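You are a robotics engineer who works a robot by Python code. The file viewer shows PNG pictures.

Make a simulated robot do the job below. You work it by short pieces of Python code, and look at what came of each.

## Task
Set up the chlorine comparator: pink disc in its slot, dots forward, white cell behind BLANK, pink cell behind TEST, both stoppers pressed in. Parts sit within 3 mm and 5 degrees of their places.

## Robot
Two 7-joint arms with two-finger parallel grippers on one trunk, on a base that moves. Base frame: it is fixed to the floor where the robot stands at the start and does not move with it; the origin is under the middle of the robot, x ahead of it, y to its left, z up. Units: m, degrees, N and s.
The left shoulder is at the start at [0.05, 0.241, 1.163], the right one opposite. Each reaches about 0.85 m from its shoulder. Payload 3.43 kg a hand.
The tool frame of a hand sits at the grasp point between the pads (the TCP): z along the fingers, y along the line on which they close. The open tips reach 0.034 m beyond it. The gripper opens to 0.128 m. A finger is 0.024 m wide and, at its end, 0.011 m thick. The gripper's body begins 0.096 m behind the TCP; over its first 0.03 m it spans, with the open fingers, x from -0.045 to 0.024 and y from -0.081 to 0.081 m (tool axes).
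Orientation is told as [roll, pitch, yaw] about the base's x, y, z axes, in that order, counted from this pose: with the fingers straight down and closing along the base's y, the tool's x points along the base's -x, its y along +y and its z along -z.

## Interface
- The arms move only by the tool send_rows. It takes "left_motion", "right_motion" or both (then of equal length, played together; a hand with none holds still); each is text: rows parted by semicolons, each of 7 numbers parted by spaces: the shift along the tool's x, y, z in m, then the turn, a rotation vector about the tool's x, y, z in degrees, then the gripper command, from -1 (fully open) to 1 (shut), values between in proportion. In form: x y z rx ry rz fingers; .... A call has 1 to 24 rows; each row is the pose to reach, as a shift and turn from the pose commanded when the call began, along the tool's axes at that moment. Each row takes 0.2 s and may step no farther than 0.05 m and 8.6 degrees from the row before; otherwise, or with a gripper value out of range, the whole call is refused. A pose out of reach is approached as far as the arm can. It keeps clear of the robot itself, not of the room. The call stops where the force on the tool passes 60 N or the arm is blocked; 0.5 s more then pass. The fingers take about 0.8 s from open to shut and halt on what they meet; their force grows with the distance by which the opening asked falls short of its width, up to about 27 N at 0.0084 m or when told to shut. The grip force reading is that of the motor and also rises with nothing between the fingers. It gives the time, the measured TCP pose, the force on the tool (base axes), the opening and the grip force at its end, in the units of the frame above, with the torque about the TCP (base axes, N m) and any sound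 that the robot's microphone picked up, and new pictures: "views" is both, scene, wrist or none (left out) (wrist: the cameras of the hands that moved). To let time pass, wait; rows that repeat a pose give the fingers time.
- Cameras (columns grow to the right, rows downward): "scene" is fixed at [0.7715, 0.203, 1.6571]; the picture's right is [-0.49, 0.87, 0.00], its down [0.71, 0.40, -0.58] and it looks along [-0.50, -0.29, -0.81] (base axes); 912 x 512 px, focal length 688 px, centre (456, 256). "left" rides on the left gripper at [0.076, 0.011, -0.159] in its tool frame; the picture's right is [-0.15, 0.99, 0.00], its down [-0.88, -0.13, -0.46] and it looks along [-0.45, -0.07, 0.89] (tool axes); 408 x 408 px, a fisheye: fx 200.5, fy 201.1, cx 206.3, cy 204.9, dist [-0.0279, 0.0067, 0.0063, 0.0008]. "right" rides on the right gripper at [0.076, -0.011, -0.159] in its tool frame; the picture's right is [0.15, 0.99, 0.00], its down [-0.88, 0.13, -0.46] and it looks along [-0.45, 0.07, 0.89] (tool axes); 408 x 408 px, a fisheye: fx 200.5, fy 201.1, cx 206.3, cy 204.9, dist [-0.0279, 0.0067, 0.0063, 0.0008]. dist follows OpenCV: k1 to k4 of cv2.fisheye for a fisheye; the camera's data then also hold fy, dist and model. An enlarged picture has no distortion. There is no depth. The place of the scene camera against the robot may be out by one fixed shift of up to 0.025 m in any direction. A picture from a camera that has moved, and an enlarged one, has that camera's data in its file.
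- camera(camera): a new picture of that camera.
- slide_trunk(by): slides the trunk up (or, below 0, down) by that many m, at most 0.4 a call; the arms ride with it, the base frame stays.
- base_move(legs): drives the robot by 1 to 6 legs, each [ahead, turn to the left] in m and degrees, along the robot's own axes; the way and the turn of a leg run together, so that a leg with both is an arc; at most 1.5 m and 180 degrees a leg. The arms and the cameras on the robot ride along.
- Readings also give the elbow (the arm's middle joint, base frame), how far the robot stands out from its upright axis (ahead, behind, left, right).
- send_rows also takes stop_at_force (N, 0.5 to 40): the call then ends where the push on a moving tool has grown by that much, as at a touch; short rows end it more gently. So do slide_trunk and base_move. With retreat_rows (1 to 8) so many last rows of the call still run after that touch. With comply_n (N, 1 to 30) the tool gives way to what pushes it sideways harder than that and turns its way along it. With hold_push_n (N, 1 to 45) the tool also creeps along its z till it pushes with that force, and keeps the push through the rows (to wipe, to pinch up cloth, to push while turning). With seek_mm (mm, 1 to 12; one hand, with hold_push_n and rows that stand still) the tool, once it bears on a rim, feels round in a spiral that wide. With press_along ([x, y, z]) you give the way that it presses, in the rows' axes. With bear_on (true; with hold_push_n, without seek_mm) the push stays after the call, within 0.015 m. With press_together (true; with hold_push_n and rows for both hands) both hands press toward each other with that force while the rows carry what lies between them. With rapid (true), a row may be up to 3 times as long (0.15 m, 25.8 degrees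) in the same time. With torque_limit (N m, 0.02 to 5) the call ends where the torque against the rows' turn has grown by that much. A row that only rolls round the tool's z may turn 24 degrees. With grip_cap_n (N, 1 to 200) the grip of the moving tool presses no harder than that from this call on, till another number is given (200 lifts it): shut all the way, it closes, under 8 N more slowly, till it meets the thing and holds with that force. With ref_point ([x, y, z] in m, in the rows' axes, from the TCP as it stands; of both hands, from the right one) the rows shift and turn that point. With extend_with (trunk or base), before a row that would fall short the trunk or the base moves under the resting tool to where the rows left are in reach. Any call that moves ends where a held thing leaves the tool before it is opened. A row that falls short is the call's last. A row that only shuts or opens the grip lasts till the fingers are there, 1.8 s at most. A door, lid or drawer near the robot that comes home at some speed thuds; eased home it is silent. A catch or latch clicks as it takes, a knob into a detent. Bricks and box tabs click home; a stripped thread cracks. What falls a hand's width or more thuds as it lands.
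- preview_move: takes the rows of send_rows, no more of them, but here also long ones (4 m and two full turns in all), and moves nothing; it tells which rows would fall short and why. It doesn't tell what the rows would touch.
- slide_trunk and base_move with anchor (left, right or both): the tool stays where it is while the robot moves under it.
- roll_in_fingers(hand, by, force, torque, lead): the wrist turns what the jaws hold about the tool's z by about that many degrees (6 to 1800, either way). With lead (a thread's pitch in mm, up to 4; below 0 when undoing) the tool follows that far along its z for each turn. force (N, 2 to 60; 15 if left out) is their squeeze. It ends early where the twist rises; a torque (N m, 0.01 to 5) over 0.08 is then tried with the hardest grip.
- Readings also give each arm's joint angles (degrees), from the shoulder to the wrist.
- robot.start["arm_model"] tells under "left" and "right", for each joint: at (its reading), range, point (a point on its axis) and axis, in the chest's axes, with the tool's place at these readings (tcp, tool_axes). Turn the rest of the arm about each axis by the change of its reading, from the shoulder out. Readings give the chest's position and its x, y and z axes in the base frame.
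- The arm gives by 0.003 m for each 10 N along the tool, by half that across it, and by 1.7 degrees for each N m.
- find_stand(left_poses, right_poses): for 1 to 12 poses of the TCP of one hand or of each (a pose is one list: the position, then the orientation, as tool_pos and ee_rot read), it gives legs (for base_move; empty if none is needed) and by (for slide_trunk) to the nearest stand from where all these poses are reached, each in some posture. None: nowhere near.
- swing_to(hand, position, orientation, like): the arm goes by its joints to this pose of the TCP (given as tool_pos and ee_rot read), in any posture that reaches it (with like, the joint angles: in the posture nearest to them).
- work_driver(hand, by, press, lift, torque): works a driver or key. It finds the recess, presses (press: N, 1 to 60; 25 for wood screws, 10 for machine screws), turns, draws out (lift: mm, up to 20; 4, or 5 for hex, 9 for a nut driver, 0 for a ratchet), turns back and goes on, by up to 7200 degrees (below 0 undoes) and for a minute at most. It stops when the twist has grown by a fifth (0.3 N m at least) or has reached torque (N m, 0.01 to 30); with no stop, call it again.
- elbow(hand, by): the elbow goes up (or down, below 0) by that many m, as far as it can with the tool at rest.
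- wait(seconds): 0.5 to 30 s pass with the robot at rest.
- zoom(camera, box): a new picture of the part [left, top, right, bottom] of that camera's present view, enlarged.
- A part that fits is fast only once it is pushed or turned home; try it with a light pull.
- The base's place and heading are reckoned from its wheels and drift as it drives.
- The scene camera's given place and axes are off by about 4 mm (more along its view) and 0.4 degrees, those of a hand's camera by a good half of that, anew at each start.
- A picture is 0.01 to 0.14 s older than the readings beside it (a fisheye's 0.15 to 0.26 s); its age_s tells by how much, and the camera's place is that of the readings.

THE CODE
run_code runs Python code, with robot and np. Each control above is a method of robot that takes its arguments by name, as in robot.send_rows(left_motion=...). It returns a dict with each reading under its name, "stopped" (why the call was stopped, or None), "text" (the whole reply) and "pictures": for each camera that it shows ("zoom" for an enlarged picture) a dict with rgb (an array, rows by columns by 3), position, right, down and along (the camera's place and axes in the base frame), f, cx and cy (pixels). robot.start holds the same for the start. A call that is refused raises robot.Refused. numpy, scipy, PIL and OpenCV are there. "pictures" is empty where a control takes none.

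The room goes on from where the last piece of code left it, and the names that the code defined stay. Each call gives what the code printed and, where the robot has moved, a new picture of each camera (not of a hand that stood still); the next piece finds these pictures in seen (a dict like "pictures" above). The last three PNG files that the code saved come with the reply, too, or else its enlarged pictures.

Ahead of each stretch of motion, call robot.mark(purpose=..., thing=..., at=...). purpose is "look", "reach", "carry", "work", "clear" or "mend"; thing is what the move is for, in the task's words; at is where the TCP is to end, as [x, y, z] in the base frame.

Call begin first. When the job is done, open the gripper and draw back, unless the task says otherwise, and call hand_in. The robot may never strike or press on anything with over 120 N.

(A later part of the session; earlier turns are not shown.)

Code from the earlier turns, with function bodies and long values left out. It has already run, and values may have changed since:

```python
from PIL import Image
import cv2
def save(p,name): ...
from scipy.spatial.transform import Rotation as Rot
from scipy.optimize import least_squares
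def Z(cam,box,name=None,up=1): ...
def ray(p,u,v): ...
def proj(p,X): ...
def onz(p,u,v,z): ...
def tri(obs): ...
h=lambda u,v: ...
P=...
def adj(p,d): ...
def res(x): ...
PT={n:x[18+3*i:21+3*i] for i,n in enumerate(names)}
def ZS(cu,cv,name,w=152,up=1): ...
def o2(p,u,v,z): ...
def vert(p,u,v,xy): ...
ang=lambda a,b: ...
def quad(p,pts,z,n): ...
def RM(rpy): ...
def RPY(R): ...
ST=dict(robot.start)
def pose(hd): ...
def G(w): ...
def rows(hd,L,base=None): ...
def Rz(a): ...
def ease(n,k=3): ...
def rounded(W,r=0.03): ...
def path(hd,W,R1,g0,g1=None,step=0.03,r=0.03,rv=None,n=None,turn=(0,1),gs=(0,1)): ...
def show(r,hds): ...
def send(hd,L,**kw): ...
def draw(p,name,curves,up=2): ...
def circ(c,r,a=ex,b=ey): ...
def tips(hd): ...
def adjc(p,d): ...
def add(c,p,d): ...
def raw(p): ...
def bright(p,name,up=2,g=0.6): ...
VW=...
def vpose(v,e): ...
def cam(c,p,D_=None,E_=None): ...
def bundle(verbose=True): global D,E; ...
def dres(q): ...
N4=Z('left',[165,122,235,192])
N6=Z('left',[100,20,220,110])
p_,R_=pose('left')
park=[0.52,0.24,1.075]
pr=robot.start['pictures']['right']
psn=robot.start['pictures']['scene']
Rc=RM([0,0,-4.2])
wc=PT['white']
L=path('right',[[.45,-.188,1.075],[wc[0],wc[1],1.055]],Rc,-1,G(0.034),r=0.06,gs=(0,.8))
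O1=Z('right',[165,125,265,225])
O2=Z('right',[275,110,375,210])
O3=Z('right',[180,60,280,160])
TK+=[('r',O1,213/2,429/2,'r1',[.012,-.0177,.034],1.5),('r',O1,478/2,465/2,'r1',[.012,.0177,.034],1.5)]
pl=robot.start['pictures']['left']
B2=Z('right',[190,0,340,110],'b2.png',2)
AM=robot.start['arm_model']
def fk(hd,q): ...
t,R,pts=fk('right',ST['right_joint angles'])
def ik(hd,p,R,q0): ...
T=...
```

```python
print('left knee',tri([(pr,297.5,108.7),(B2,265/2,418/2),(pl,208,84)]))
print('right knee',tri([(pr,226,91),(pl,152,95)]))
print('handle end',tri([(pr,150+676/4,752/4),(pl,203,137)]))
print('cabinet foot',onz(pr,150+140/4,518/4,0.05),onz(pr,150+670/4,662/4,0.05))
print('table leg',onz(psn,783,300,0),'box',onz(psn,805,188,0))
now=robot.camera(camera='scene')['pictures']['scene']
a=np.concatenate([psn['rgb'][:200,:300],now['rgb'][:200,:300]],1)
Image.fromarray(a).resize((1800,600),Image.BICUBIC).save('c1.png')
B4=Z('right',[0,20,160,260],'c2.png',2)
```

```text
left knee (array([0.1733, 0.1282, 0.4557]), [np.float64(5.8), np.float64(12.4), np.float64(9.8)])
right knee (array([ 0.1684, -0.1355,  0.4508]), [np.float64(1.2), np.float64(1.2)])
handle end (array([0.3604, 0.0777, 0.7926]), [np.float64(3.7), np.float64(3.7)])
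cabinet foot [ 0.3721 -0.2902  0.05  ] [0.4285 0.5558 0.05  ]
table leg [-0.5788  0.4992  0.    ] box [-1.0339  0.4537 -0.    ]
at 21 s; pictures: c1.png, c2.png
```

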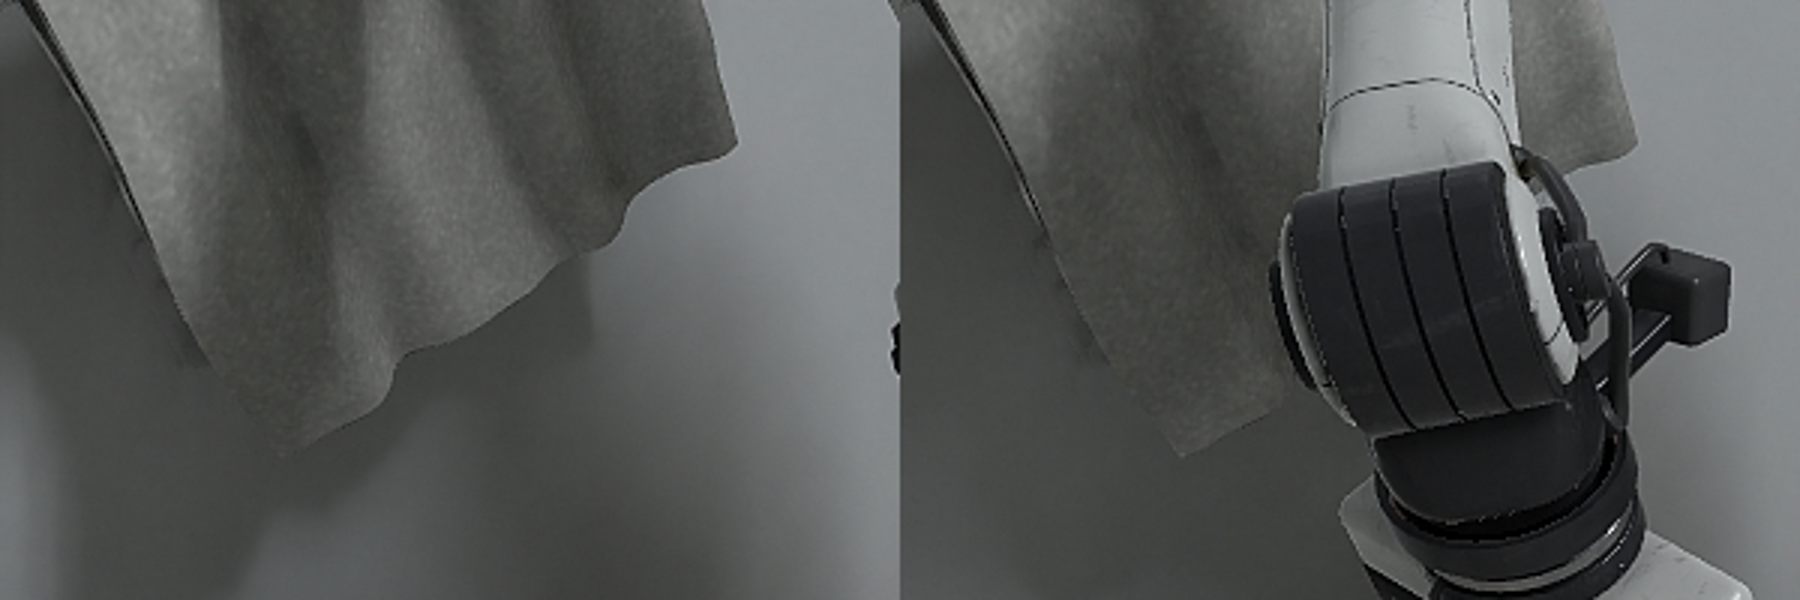

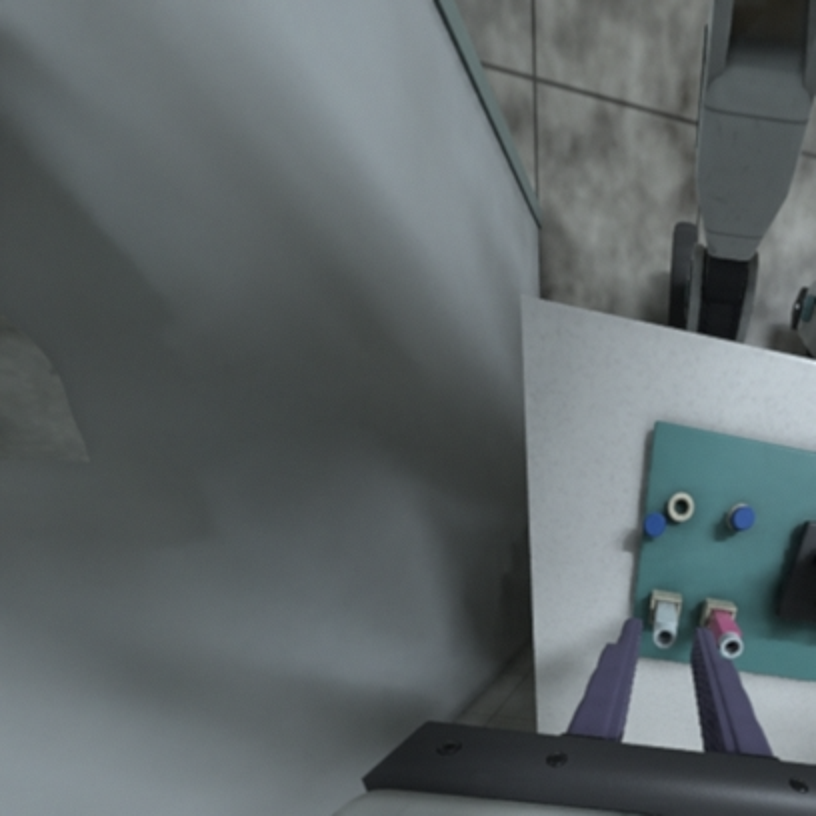

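```python
print('cloth',tri([(psn,94,152),(B4,88/2,461/2)]))
T['T']=[.5,-.042,1.025];T['Bhi']=[.503,.002,1.11]
for ahead,yaw in((0,21),(0.04,18),(0.04,21),(0.07,16),(0.07,20)):
    b=Rz(yaw/2)@[ahead,0,0]+[0,0,1.163];print(ahead,yaw)
    for n,p in T.items():
        q,e=ik('right',Rz(-yaw)@(np.array(p)-b),Rz(-yaw)@Rc,np.array([-50,135,60,100,-70,80,-120.]))
        print('  ',n,q.round(0),round(e,1),(b+Rz(yaw)@fk('right',q)[2][3]).round(2))
    q,e=ik('left',Rz(-yaw)@(pose('left')[0]-b),Rz(-yaw)@pose('left')[1],np.array(ST['left_joint angles']));print('  left',q.round(0),e)
```

```text
cloth (array([ 0.4459, -0.5398,  0.9909]), [np.float64(4.0), np.float64(4.0)])
0 21
   white [ -48.  114.   53.  105.  -74.   88. -121.] 0.0 [ 0.34 -0.42  1.25]
   whiteUp [ -31.  122.   42.   99.  -62.   92. -126.] 0.0 [ 0.32 -0.41  1.31]
   Bup [ -56.  145.   73.   91.  -63.   93. -102.] 0.0 [ 0.4  -0.28  1.3 ]
   B [ -58.  145.   64.   96.  -65.   82. -102.] 0.0 [ 0.4  -0.28  1.3 ]
   stA [ -45.  102.   49.  123.  -81.   88. -113.] 0.0 [ 0.3  -0.46  1.21]
   stB [ -49.  117.   51.  124.  -76.   80. -102.] 0.0 [ 0.35 -0.42  1.25]
   T [ -52.  138.   58.  102.  -64.   80. -105.] 0.0 [ 0.39 -0.32  1.3 ]
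   Bhi [ -54.  146.   72.   89.  -61.   94. -104.] 0.0 [ 0.39 -0.28  1.32]
  left [ 109.    2.  -98.   45.  -71.   98. -137.] 0.001506457799219624
0.04 18
   white [ -47.  114.   54.  112.  -73.   88. -118.] 0.0 [ 0.35 -0.44  1.25]
   whiteUp [ -35.  119.   52.  106.  -64.   95. -120.] 0.0 [ 0.34 -0.43  1.29]
   Bup [-57. 146.  76.  97. -63.  92. -97.] 0.0 [ 0.43 -0.29  1.3 ]
   B [-56. 147.  65. 103. -64.  80. -97.] 0.0 [ 0.43 -0.29  1.31]
   stA [ -48.  102.   54.  129.  -81.   89. -110.] 0.0 [ 0.32 -0.47  1.21]
   stB [-49. 118.  52. 129. -76.  78. -98.] 0.0 [ 0.37 -0.42  1.26]
   T [ -51.  140.   59.  108.  -63.   79. -100.] 0.0 [ 0.41 -0.32  1.31]
   Bhi [-55. 147.  77.  95. -61.  94. -98.] 0.0 [ 0.42 -0.29  1.31]
  left [ 112.   15.  -98.   68.  -70.   96. -125.] 0.00041949738627916654
0.04 21
   white [ -45.  108.   54.  114.  -75.   92. -116.] 0.0 [ 0.36 -0.44  1.23]
   whiteUp [ -26.  116.   43.  108.  -63.   95. -120.] 0.0 [ 0.34 -0.43  1.29]
   Bup [-50. 143.  67. 101. -59.  88. -98.] 0.0 [ 0.42 -0.29  1.32]
   B [-52. 143.  60. 106. -62.  78. -97.] 0.0 [ 0.43 -0.28  1.32]
   stA [ -49.   95.   57.  131.  -83.   94. -109.] 0.0 [ 0.32 -0.47  1.18]
   stB [-48. 112.  52. 132. -78.  82. -97.] 0.0 [ 0.37 -0.42  1.24]
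   T [-49. 135.  58. 111. -64.  79. -99.] 0.0 [ 0.42 -0.33  1.31]
   Bhi [-48. 144.  68.  99. -57.  90. -99.] 0.0 [ 0.42 -0.29  1.33]
  left [ 111.   10.  -97.   63.  -70.   96. -128.] 0.0005953166379527007
0.07 16
   white [ -46.  114.   54.  117.  -73.   88. -115.] 0.0 [ 0.36 -0.44  1.25]
   whiteUp [ -33.  119.   51.  111.  -62.   94. -118.] 0.0 [ 0.35 -0.43  1.29]
   Bup [-58. 147.  79. 102. -62.  92. -93.] 0.0 [ 0.45 -0.29  1.3 ]
   B [-58. 147.  69. 107. -65.  81. -93.] 0.0 [ 0.45 -0.29  1.3 ]
   stA [ -48.  102.   54.  134.  -80.   89. -107.] 0.0 [ 0.33 -0.48  1.21]
   stB [-48. 120.  53. 134. -76.  77. -94.] 0.0 [ 0.38 -0.42  1.26]
   T [-50. 141.  60. 113. -62.  77. -97.] 0.0 [ 0.43 -0.33  1.32]
   Bhi [-59. 147.  84. 100. -62.  97. -93.] 0.0 [ 0.45 -0.29  1.3 ]
  left [ 113.   22.  -97.   81.  -69.   95. -118.] 0.0001153541103517177
0.07 20
   white [ -42.  106.   53.  120.  -75.   92. -114.] 0.0 [ 0.37 -0.45  1.23]
   whiteUp [ -23.  114.   42.  114.  -63.   96. -117.] 0.0 [ 0.36 -0.44  1.28]
   Bup [-48. 143.  68. 106. -57.  87. -94.] 0.0 [ 0.44 -0.29  1.33]
   B [-51. 143.  61. 111. -62.  77. -92.] 0.0 [ 0.45 -0.29  1.32]
   stA [ -49.   92.   59.  137.  -82.   95. -107.] 0.0 [ 0.33 -0.48  1.17]
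   stB [-47. 111.  53. 137. -77.  82. -93.] 0.0 [ 0.39 -0.43  1.24]
   T [-47. 135.  58. 117. -64.  78. -95.] 0.0 [ 0.44 -0.33  1.31]
   Bhi [-47. 143.  70. 104. -56.  90. -95.] 0.0 [ 0.44 -0.29  1.34]
  left [ 113.   16.  -97.   75.  -69.   95. -121.] 0.0002513453614325056
at 21 s; pictures: none, as the robot has not moved
```

```python
wc=PT['white']
robot.mark(purpose='reach',thing='white cell',at=[wc[0],wc[1],1.011])
r=robot.base_move(legs=[[0,22]],anchor='both')
ST.update({k:v for k,v in r.items() if k!='pictures'});show(r,['left','right'])
VW['r2']=pose('right')
O1=Z('right',[165,125,265,225]);O2=Z('right',[275,110,375,210]);O3=Z('right',[180,60,280,160])
draw(adjc(O1,D['r']),'o1.png',[[PT['white']],[PT['pink']]]+tips('right'));draw(adjc(O2,D['r']),'o2.png',[[q] for q in np.r_[PT['QT'],PT['QB'],PT['QS']]]);draw(adjc(O3,D['r']),'o3.png',[[PT['stA']],[PT['stB']],[PT['ring']]])
```

```text
t 25.4 stopped: None
left {'tool_pos': [0.5183, 0.2419, 1.0756], 'ee_rot': [0.0, -0.4, 20.3], 'contact_force': [0.3, 0.4, -0.1], 'ft_torque': [-0.02, 0.0, -0.02], 'grip_width': 0.0218, 'grasp_force': 0.0, 'joint angles': [109.1, -0.1, -98.2, 43.8, -71.1, 98.1, -137.9], 'elbow': [0.2329, 0.3331, 1.2615]}
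right {'tool_pos': [0.521, -0.192, 1.0555], 'ee_rot': [0.3, -0.6, -4.2], 'contact_force': [0.3, 0.9, -0.2], 'ft_torque': [0.0, -0.03, -0.01], 'grip_width': 0.034, 'grasp_force': 0.1, 'joint angles': [-55.2, 110.5, 71.6, 104.9, -75.2, 100.5, -119.0], 'elbow': [0.3423, -0.4283, 1.2307]}
{'trunk travel left (down, up)': [-0.334, 0.067], 'robot x, y, heading': [-0.0014, -0.0017, 22.0], 'chest position': [-0.0002, 0.0004, 1.1628]}
at 25 s; pictures: scene, o1.png, o2.png, o3.png
```

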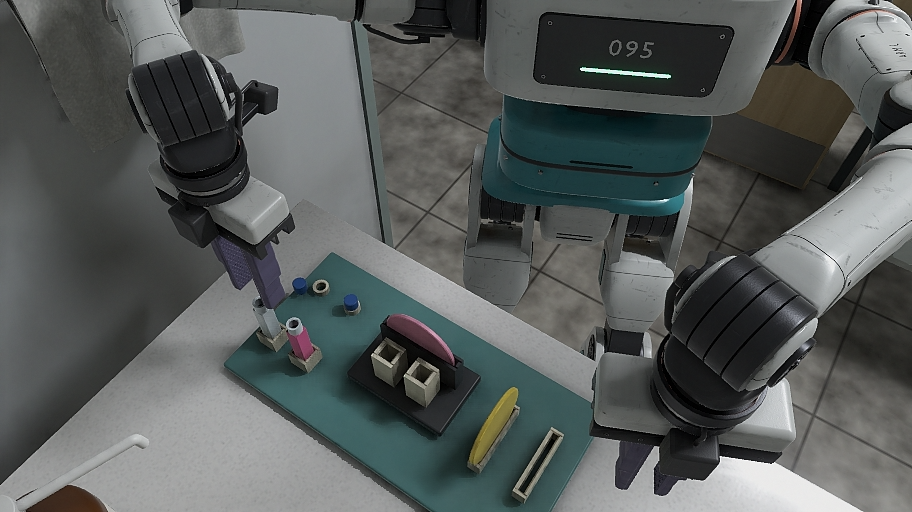

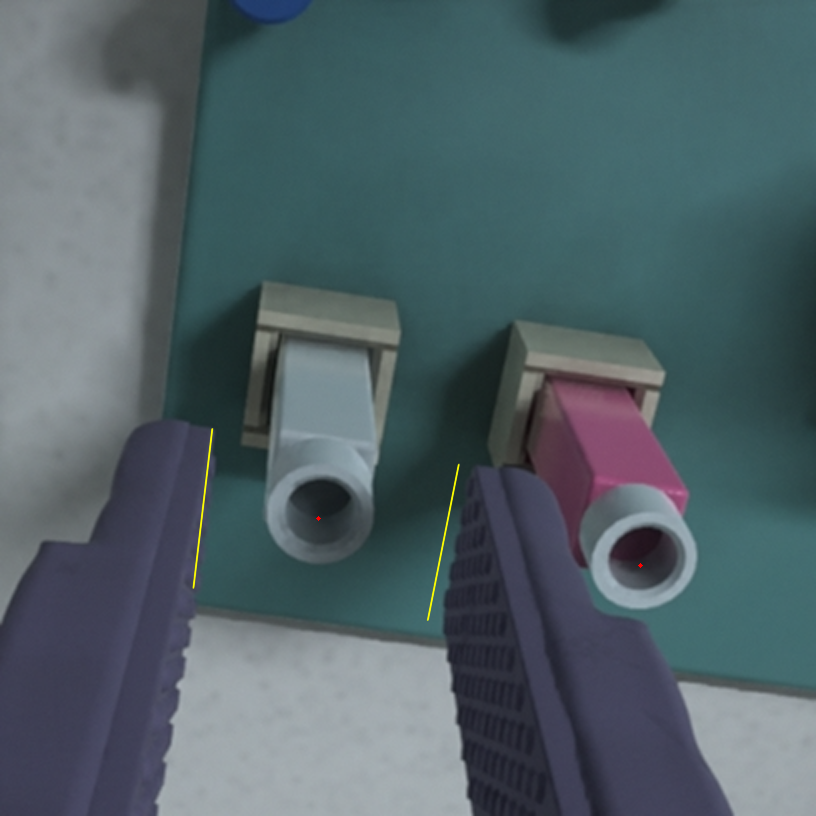

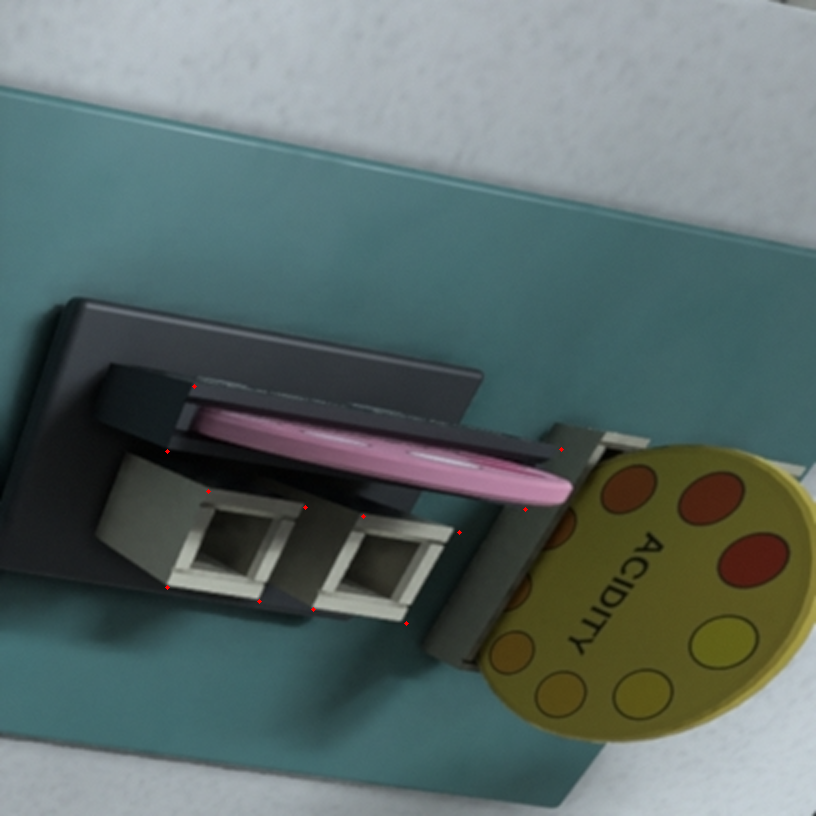

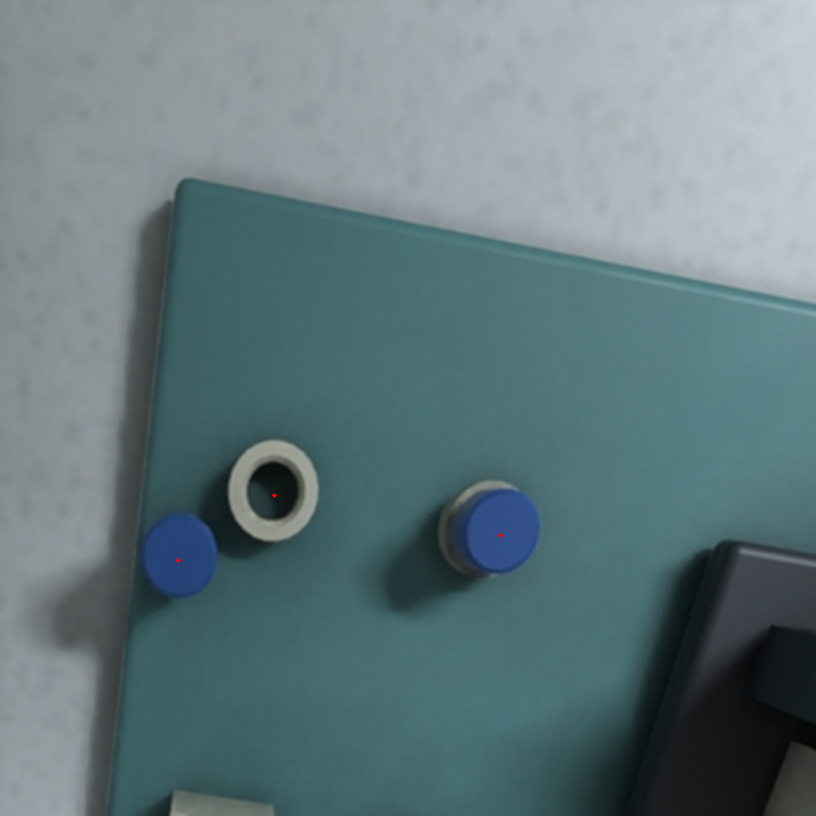

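```python
for p in(O1,O2,O3):p['view']='r2'
allp={}
for n in P:
    for c,p,u,v in P[n]:
        if c!='s':allp[id(p)]=p
for p in list(allp.values())+[O1,O2,O3]:
    t,R=VW[p['view']];print(p['view'],R.T@(p['position']-t),R.T@p['along'],R.T@p['right'])
print(robot.preview_move(right_motion=rows('right',[([wc[0],wc[1],1.01],Rc,0),([wc[0],wc[1],1.10],Rc,0),([.503,0,1.10],Rc,0),([.503,0.002,1.02],Rc,0)]))['text'])
```

```text
l0 [ 0.0764  0.0114 -0.1597] [-0.4513 -0.0688  0.8897] [-0.1468  0.9891  0.002 ]
r0 [ 0.0766 -0.011  -0.159 ] [-0.4517  0.0688  0.8895] [ 0.1471  0.9891 -0.0017]
l1 [ 0.078   0.0126 -0.1595] [-0.4485 -0.0677  0.8912] [-0.1458  0.9893  0.0018]
l3 [ 0.0765  0.01   -0.1604] [-0.4505 -0.0696  0.8901] [-0.1477  0.9891  0.0024]
l4 [ 0.0774  0.0104 -0.1587] [-0.4527 -0.0687  0.889 ] [-0.1455  0.9894  0.0023]
r1 [ 0.0769 -0.0117 -0.1583] [-0.4519  0.0639  0.8896] [0.1464 0.9893 0.0032]
l1 [ 0.078   0.0126 -0.1595] [-0.4485 -0.0677  0.8912] [-0.1458  0.9893  0.0018]
l2 [ 0.0768  0.012  -0.1585] [-0.4508 -0.0659  0.8902] [-0.1445  0.9895  0.0001]
l0 [ 0.0764  0.0114 -0.1597] [-0.4513 -0.0688  0.8897] [-0.1468  0.9891  0.002 ]
l3 [ 0.0765  0.01   -0.1604] [-0.4505 -0.0696  0.8901] [-0.1477  0.9891  0.0024]
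l4 [ 0.0774  0.0104 -0.1587] [-0.4527 -0.0687  0.889 ] [-0.1455  0.9894  0.0023]
r1 [ 0.0769 -0.0117 -0.1583] [-0.4519  0.0639  0.8896] [0.1464 0.9893 0.0032]
l0 [ 0.0764  0.0114 -0.1597] [-0.4513 -0.0688  0.8897] [-0.1468  0.9891  0.002 ]
r1 [ 0.0769 -0.0117 -0.1583] [-0.4519  0.0639  0.8896] [0.1464 0.9893 0.0032]
l1 [ 0.078   0.0126 -0.1595] [-0.4485 -0.0677  0.8912] [-0.1458  0.9893  0.0018]
l2 [ 0.0768  0.012  -0.1585] [-0.4508 -0.0659  0.8902] [-0.1445  0.9895  0.0001]
r2 [ 0.077  -0.0103 -0.1592] [-0.4503  0.0643  0.8905] [0.1462 0.9892 0.0024]
r2 [ 0.077  -0.0103 -0.1592] [-0.4503  0.0643  0.8905] [0.1462 0.9892 0.0024]
r2 [ 0.077  -0.0103 -0.1592] [-0.4503  0.0643  0.8905] [0.1462 0.9892 0.0024]
every row is in reach
at 25 s; pictures: scene
```

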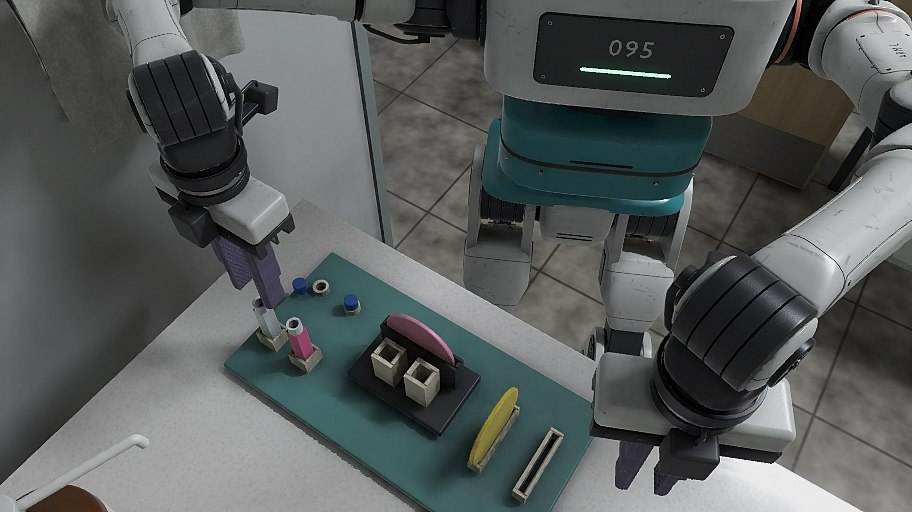

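```python
def mount(s):
    a=np.array([-.451,-s*.0668,.89]);a/=np.linalg.norm(a);r=np.array([-s*.1464,.9892,.001]);r-=a*(a@r);r/=np.linalg.norm(r)
    return np.array([.0764,s*.0112,-.1591]),np.stack([r,np.cross(a,r),a],1)
MT={'l':mount(1),'r':mount(-1)}
def fuse(c,ps,p):
    t,R=ps;A=np.stack([p['right'],p['down'],p['along']],1);R2=A@MT[c][1].T;t2=p['position']-R2@MT[c][0]
    return .6*t+.4*t2,Rot.from_matrix(np.array([R,R2])).mean().as_matrix()
done=set()
for p in list(allp.values())+[O1]:
    v=p['view']
    if v not in done: VW[v]=fuse(v[0],VW[v],p);done.add(v)
def campose(c,p,t,R,D_=None):
    q=dict(p);q['position']=t+R@MT[c][0];q['right'],q['down'],q['along']=(R@MT[c][1]).T
    return adjc(q,(D_ or D)[c])
def cam(c,p,D_=None,E_=None):
    if c=='s':return adjc(p,(D_ or D)[c])
    return campose(c,p,*vpose(p['view'],(E_ or E).get(p['view'],np.zeros(6))),D_)
add('r',O1,{'white':(319,510),'pink':(640,558)})
add('r',O2,{'T1':(206,489),'T2':(301,504),'T3':(257,599),'T4':(166,586),'B1':(358,513),'B2':(453,529),'B3':(401,621),'B4':(310,607),'S1':(193,383),'S4':(166,449),'S2':(554,446)})
add('r',O3,{'stA':(180,556),'ring':(273,491),'stB':(501,530)})
bundle()
```

```text
cost 50.64065267545184 max 3.660606810446214
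s [-0.0073  0.0024  0.0081] [0.5787 0.0811 0.0624]
l [ 0.0004 -0.0011 -0.0007] [ 0.0898 -0.1488  0.3569]
r [-0.0006 -0.0012 -0.0015] [ 0.0562  0.1424 -0.1956]
l0 [0.3626 0.0875 1.2186] [-0.11  0.06  0.3 ]
r0 [ 0.3251 -0.1822  1.    ] [ 0.06 -0.01 -0.09]
l1 [0.5126 0.1471 1.0629] [  0.03  -0.27 174.67]
l2 [0.515  0.1476 1.0207] [ -0.08   0.34 175.45]
l3 [ 0.474  -0.0202  1.0929] [ 0.02  0.21 85.9 ]
l4 [ 0.4714 -0.0188  1.0342] [-0.09 -0.   85.42]
r1 [ 0.5211 -0.1922  1.0551] [ 0.18 -0.09 -4.04]
r2 [ 0.5207 -0.1918  1.0561] [ 0.38 -0.54 -4.12]
ring [ 0.4411 -0.1866  0.9293]
stA [ 0.4553 -0.207   0.9413]
stB [ 0.4449 -0.1369  0.942 ]
pink [ 0.5297 -0.1437  1.0045]
white [ 0.5258 -0.1934  1.0044]
T [ 0.4995 -0.0429  0.9829] -4.48 [0.9828 0.983  0.9828 0.9828]
B [0.5029 0.0009 0.983 ] -4.09 [0.9828 0.9834 0.9831 0.9826]
S [ 0.4713 -0.0188  0.9828] -4.37 [0.9831 0.9825 0.9826 0.9827]
[-0.8  0.2  0.4 -1.2 -0.3  0.6 -0.3  1.3  0.4 -0.7 -0.7 -0.3 -0.2 -0.1
 -1.  -0.6  1.2 -1.5  1.3 -0.3 -0.9  0.2]
at 25 s; pictures: none, as the robot has not moved
```

```python
def setpose(hd,t,R): ST[hd+'_tool_pos']=list(t);ST[hd+'_ee_rot']=list(RPY(R))
setpose('right',*vpose('r2',E['r2']))
Rc=RM([0,0,-4.4]);wc=PT['white'];pg=np.array([wc[0],wc[1],1.009])
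L=path('right',[pg+[0,0,.03],pg],Rc,G(.034),G(.028),step=.014,r=.01,turn=(0,.5))+[(pg,Rc,1.)]
r=send('right',L)
VW['r3']=fuse('r',pose('right'),Z('right',[165,125,265,225]))
O1=Z('right',[165,125,275,235]);O2=Z('right',[285,110,385,210]);O3=Z('right',[175,55,275,155])
for p in(O1,O2,O3):p['view']='r3'
draw(cam('r',O1),'o1.png',[[PT['white']],[PT['pink']]]);draw(cam('r',O2),'o2.png',[[q] for q in np.r_[PT['QT'],PT['QB'],PT['QS']]]);draw(cam('r',O3),'o3.png',[[PT['stA']],[PT['stB']],[PT['ring']]])
```

```text
t 27.6 stopped: None
right {'tool_pos': [0.5262, -0.1928, 1.0095], 'ee_rot': [-0.3, 0.1, -4.6], 'contact_force': [0.0, 0.9, -0.1], 'ft_torque': [0.01, 0.01, -0.01], 'grip_width': 0.0154, 'grasp_force': 27.3, 'joint angles': [-46.4, 112.1, 52.1, 106.3, -74.7, 89.4, -120.4], 'elbow': [0.3386, -0.4256, 1.2418]}
{"right joints allow a turn about the tool's z of": [310.0, -50.0], 'trunk travel left (down, up)': [-0.334, 0.067], 'robot x, y, heading': [-0.0014, -0.0017, 22.0], 'chest position': [-0.0001, 0.0002, 1.1627]}
at 28 s; pictures: scene, right, o1.png, o2.png, o3.png
```

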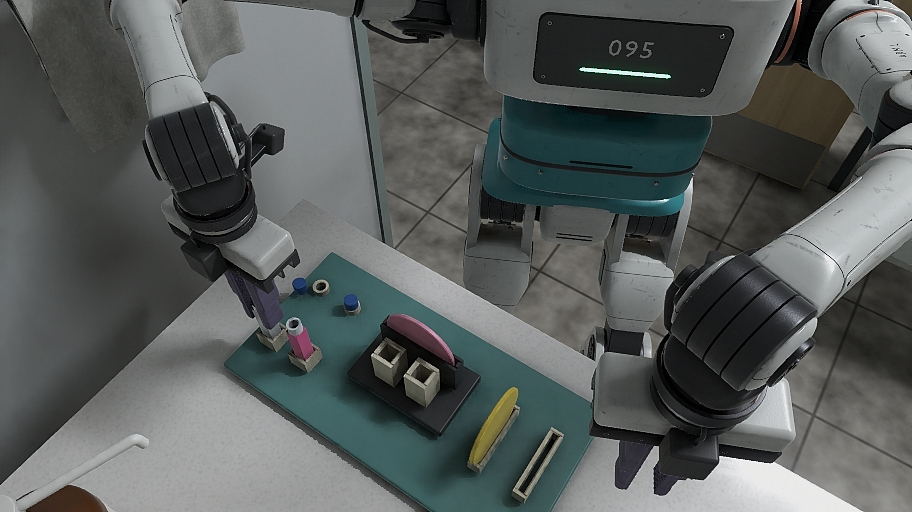

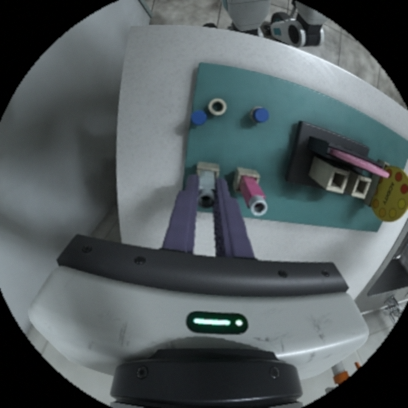

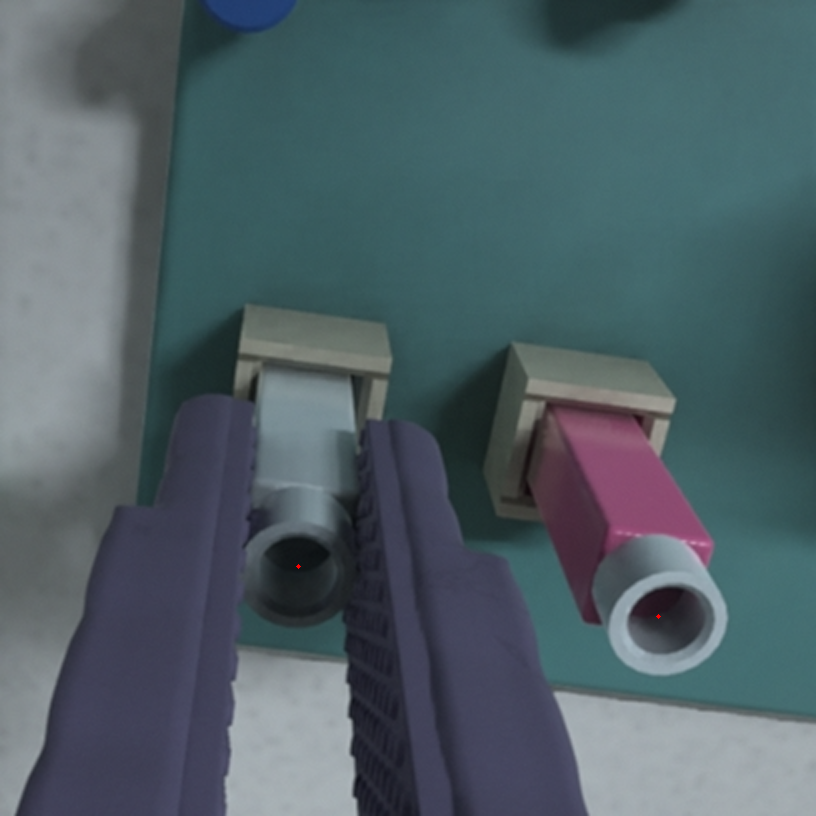

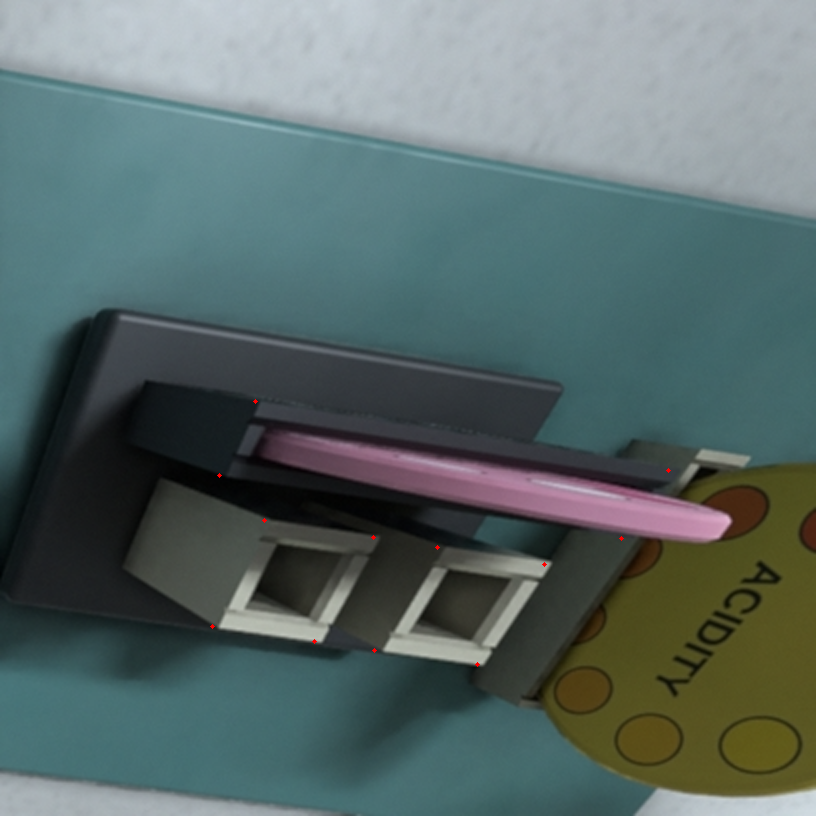

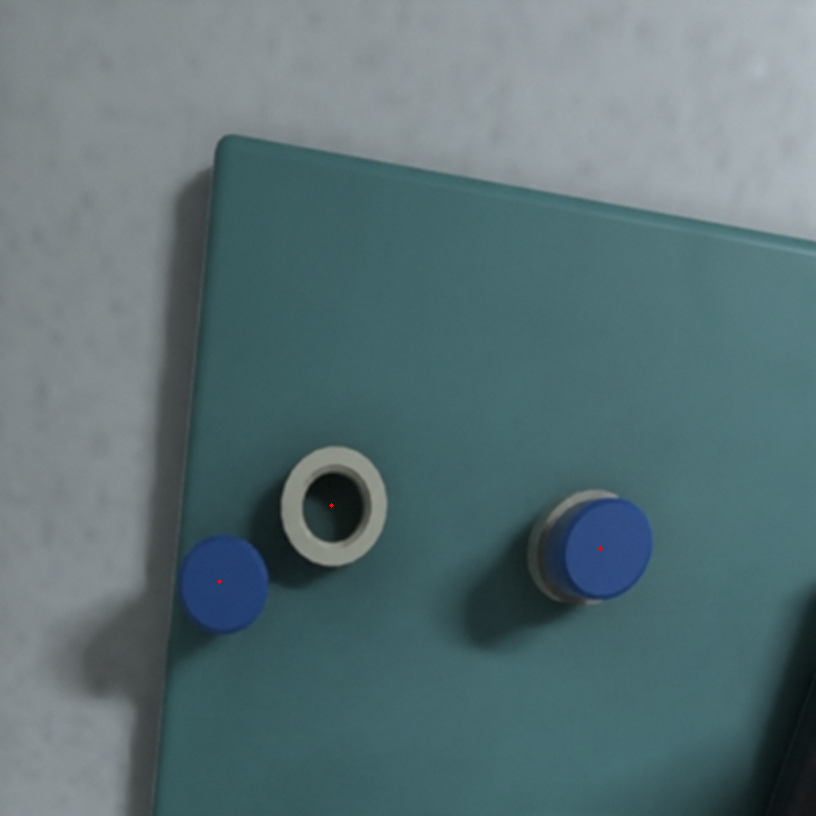

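```python
add('r',O1,{'pink':(667,622)})
add('r',O2,{'T1':(270,519),'T2':(380,535),'T3':(323,643),'T4':(217,628),'B1':(445,546),'B2':(553,562),'B3':(486,666),'B4':(382,651),'S1':(259,400),'S4':(224,476)})
add('r',O3,{'stA':(224,584),'ring':(334,507),'stB':(608,548)})
bundle(False)
t,R=vpose('r3',E['r3']);setpose('right',t,R)
top=o2(cam('r',O1),299,572,PT['white'][2]);print(top)
cellT=R.T@(top-t);print(cellT)
pb=PT['B']-Rc@cellT;pb[2]=1.079
robot.mark(purpose='carry',thing='white cell',at=[pb[0],pb[1],1.024])
L=path('right',[[t[0],t[1],1.112],[pb[0]+.002,pb[1]-.02,1.104],pb],Rc,1,r=[.025,.04],step=.028);print(len(L))
r=send('right',L)
def look(v,boxes,pts,g=1):
    ps=[Z('right',b) for b in boxes];VW[v]=fuse('r',pose('right'),ps[0])
    for i,p in enumerate(ps):
        p['view']=v;draw(cam('r',p),'o%d.png'%(i+1),[[PT[n]] for n in pts])
    return ps
CP=[k+str(i) for k in'TBS' for i in(1,2,3,4)]
O1,O2=look('r4',[[150,110,240,200],[35,90,135,190]],CP+['pink','stA','stB','ring'])
S1=Z('scene',[340,315,500,405]);bright(S1,'s1.png',g=.8)
```

```text
cost 56.507252969751434 max 3.718515005186709
r3 [ 0.5256 -0.1937  1.0084] [-0.37  0.17 -4.81]
ring [ 0.4412 -0.1865  0.9293]
stA [ 0.4555 -0.2067  0.9416]
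stB [ 0.445  -0.1367  0.9423]
pink [ 0.5298 -0.1434  1.0048]
white [ 0.5258 -0.1932  1.0046]
T [ 0.4996 -0.0428  0.983 ] -4.39 [0.9829 0.9831 0.983  0.9829]
B [0.5029 0.001  0.9831] -4.08 [0.9829 0.9834 0.9833 0.9827]
S [ 0.4713 -0.0187  0.9828] -4.35 [0.9832 0.9826 0.9827 0.9828]
[ 0.526  -0.1939  1.0046]
[-0.0005 -0.0002  0.0038]
13
t 30.6 stopped: None
right {'tool_pos': [0.502, 0.0005, 1.0798], 'ee_rot': [0.0, 0.0, -4.1], 'contact_force': [0.3, -0.7, -0.8], 'ft_torque': [-0.02, 0.0, 0.01], 'grip_width': 0.0152, 'grasp_force': 27.4, 'joint angles': [-49.6, 145.2, 61.3, 93.9, -58.0, 85.6, -104.4], 'elbow': [0.3904, -0.2781, 1.3247]}
{"right joints allow a turn about the tool's z of": [270.0, -70.0], 'trunk travel left (down, up)': [-0.334, 0.067], 'robot x, y, heading': [-0.0014, -0.0017, 22.0], 'chest position': [0.0009, 0.0001, 1.1635]}
at 31 s; pictures: scene, right, o1.png, o2.png, s1.png
```

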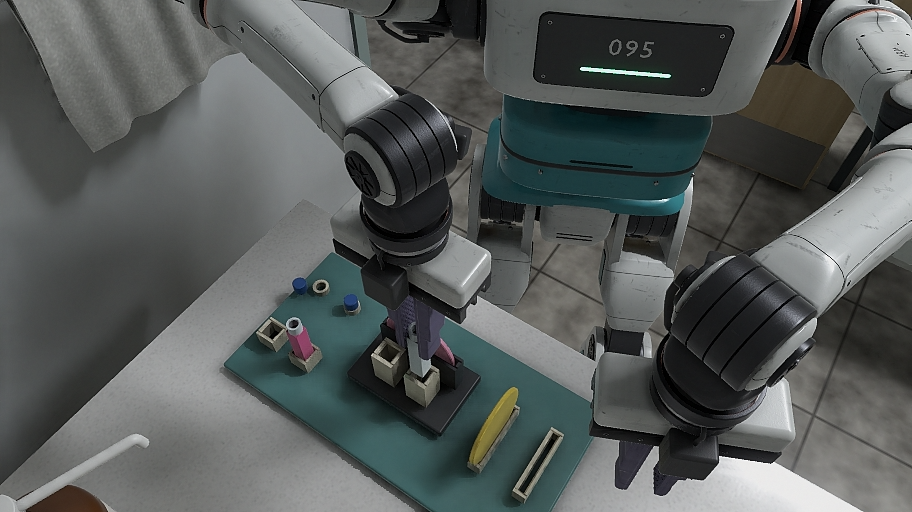

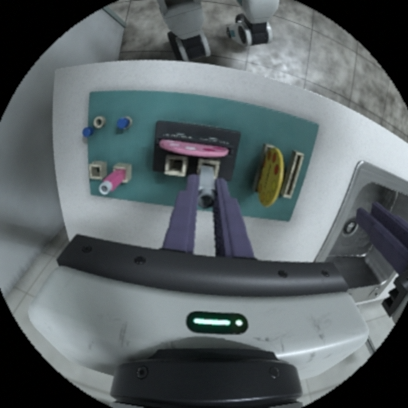

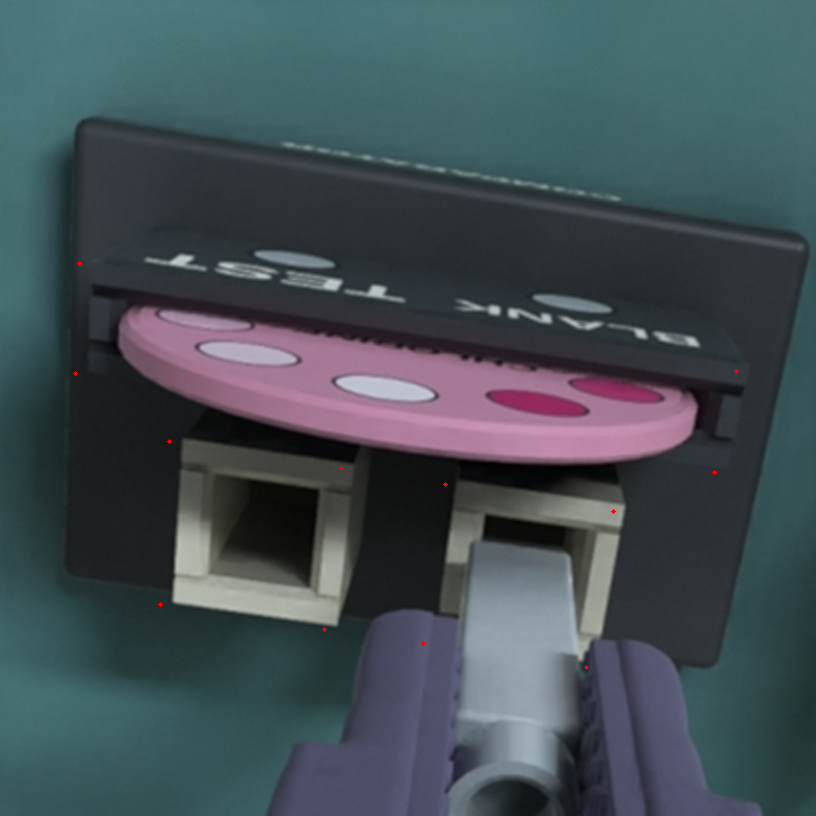

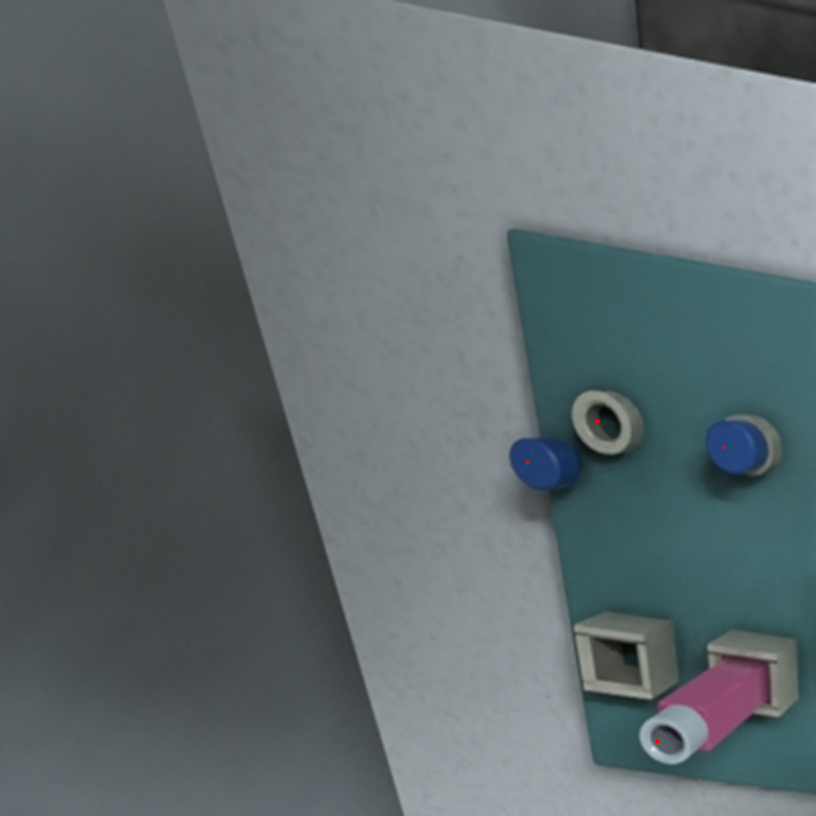

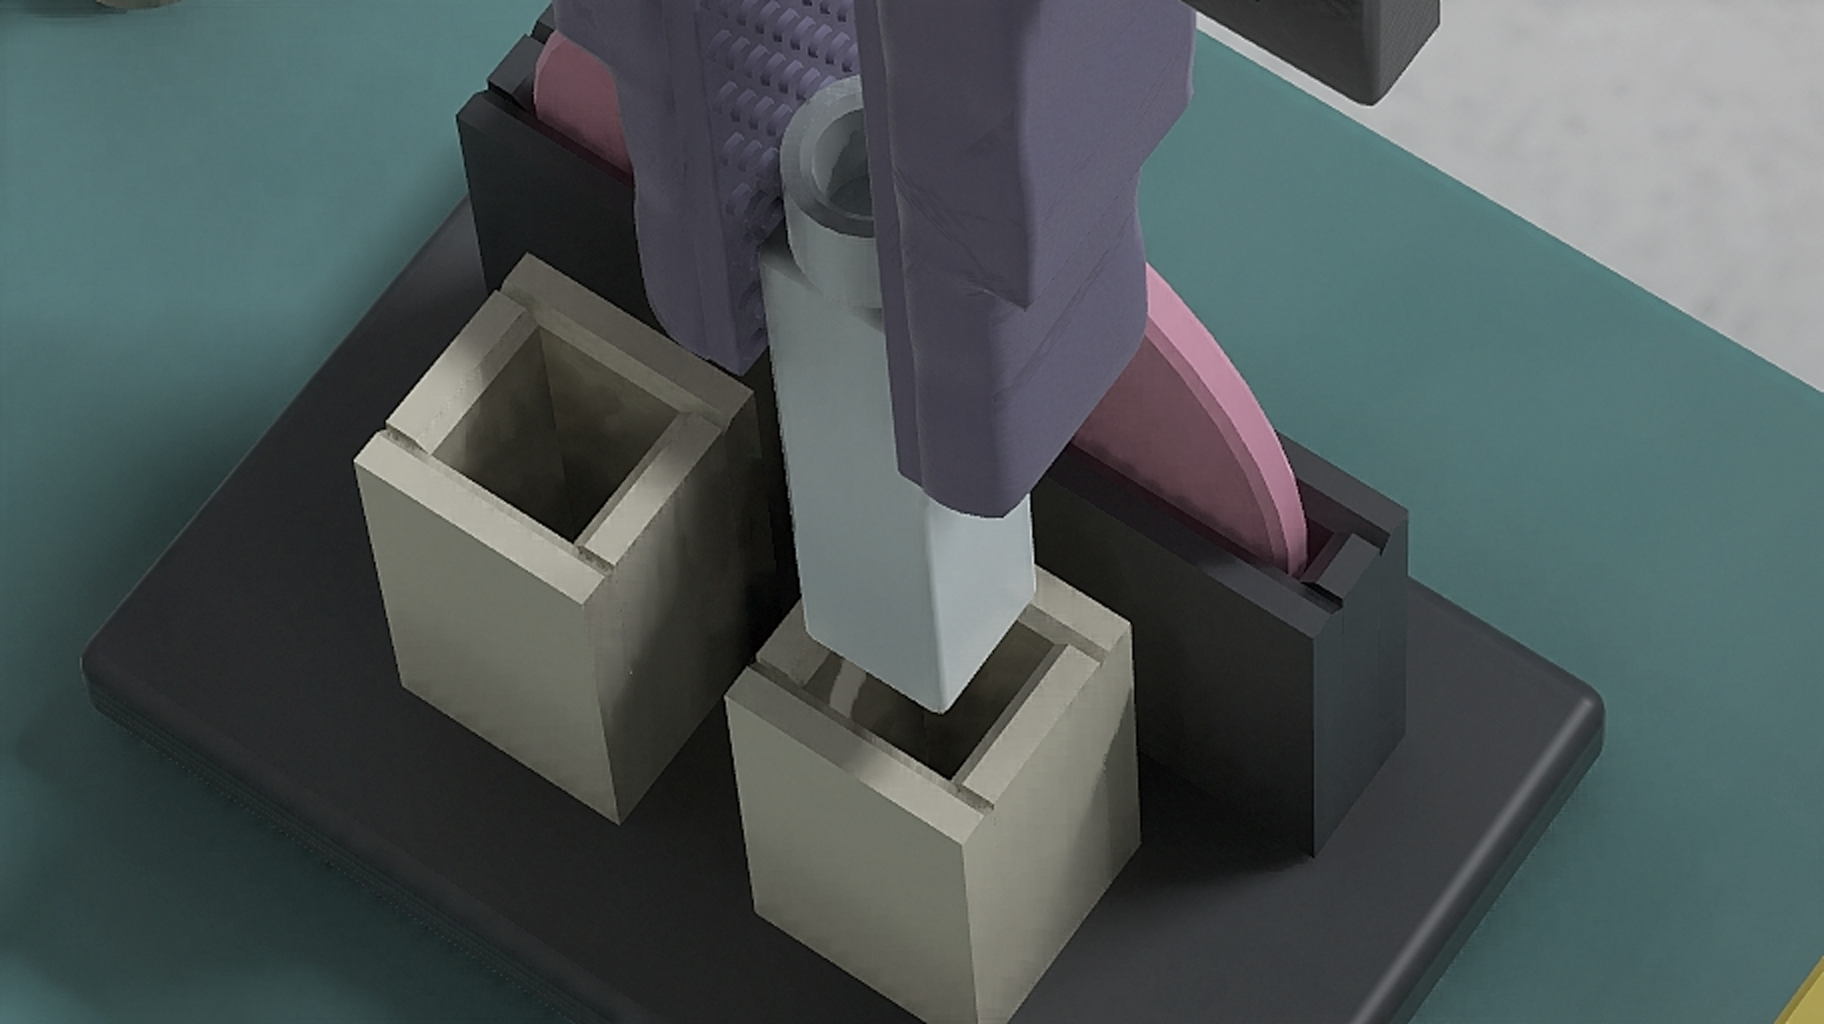

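```python
add('r',O1,{'T1':(183,439),'T2':(354,464),'T3':(337,625),'T4':(173,602),'B1':(457,481),'B2':(625,505),'S1':(93,262),'S2':(749,365),'S3':(727,466),'S4':(88,371)})
add('r',O2,{'pink':(664,740),'stA':(532,463),'ring':(601,423),'stB':(731,447)})
bundle(False)
t,R=vpose('r4',E['r4'])
def foot(cs,cr,sp,rp,c0):
    a=.0076
    def f(q):
        Rr=Rz(q[3]);o=[]
        for cm,pts,sg in((cs,sp,[(1,-1),(1,1),(-1,1)]),(cr,rp,[(-1,-1),(-1,1)])):
            for uv,s in zip(pts,sg):
                if uv:o+=list(proj(cm,q[:3]+Rr@[a*s[0],a*s[1],0])[0]-np.array(uv)/2)
        return o
    s=least_squares(f,[*c0,-4.4]);print('foot',s.x,s.fun.round(1));return s.x
ft=foot(cam('s',S1),cam('r',O1),[(805,634),(941,714),(1036,593)],[(471,541),(572,555)],PT['B'])
print('pred top',t+R@cellT,'offset',ft[:3]-PT['B'])
```

```text
cost 61.83074395383435 max 3.687801516513931
r4 [ 0.5024 -0.0012  1.0799] [-0.03 -0.06 -4.31]
ring [ 0.4413 -0.1865  0.9292]
stA [ 0.4555 -0.2067  0.9415]
stB [ 0.445  -0.1366  0.9421]
pink [ 0.5298 -0.1433  1.0046]
white [ 0.5259 -0.1931  1.0044]
T [ 0.4995 -0.0426  0.9828] -4.31 [0.9827 0.9829 0.9828 0.9827]
B [0.5028 0.0012 0.9829] -3.96 [0.9828 0.9832 0.9831 0.9826]
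S [ 0.4713 -0.0185  0.9826] -4.28 [0.983  0.9824 0.9824 0.9826]
foot [ 0.503   0.0002  0.992  -2.4477] [-1.   0.9 -0.6  0.6 -2.8 -2.2  4.8 -0.6  2.3 -2. ]
pred top [ 0.5028 -0.0014  1.0761] offset [ 0.0001 -0.001   0.0091]
at 31 s; pictures: none, as the robot has not moved
```

```python
old=O1
O1b=Z('right',[150,110,240,200]);print(O1b['age_s'],old['age_s'],O1b['position'],old['position'])
g=lambda p:np.float32(p['rgb'].mean(2))[40:280,20:400]
print(cv2.phaseCorrelate(g(old),g(O1b)))
r=robot.wait(seconds=0.5);show(r,['right']);ST.update({k:v for k,v in r.items() if k!='pictures'})
for n in P:P[n]=[q for q in P[n] if q[1].get('view')!='r4']
O1,O2=look('r4',[[150,110,240,200],[35,90,135,190]],CP+['pink','stA','stB','ring'])
print(cv2.phaseCorrelate(g(old),g(O1)))
S1=Z('scene',[340,315,500,405]);bright(S1,'s1.png',g=.8)
```

```text
0.213 0.213 [ 0.4245 -0.0054  1.2384] [ 0.4245 -0.0054  1.2384]
((-0.016677777298781393, -0.004755859013613417), 0.9409118016560872)
t 31.1 stopped: None
right {'tool_pos': [0.5019, 0.0003, 1.0799], 'ee_rot': [0.0, 0.0, -4.1], 'contact_force': [0.3, 0.3, 0.2], 'mean force': [-0.21, -0.01, -0.13], 'ft_torque': [-0.01, 0.01, 0.01], 'grip_width': 0.0152, 'grasp_force': 27.5, 'joint angles': [-49.6, 145.2, 61.3, 93.9, -58.0, 85.6, -104.5], 'elbow': [0.3904, -0.2781, 1.3247]}
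{'trunk travel left (down, up)': [-0.334, 0.067], 'robot x, y, heading': [-0.0014, -0.0017, 22.0], 'chest position': [0.0008, -0.0, 1.1635]}
((-6.7206133732606474, 1.5670629226762856), 0.9707750333680047)
at 31 s; pictures: scene, o1.png, o2.png, s1.png
```

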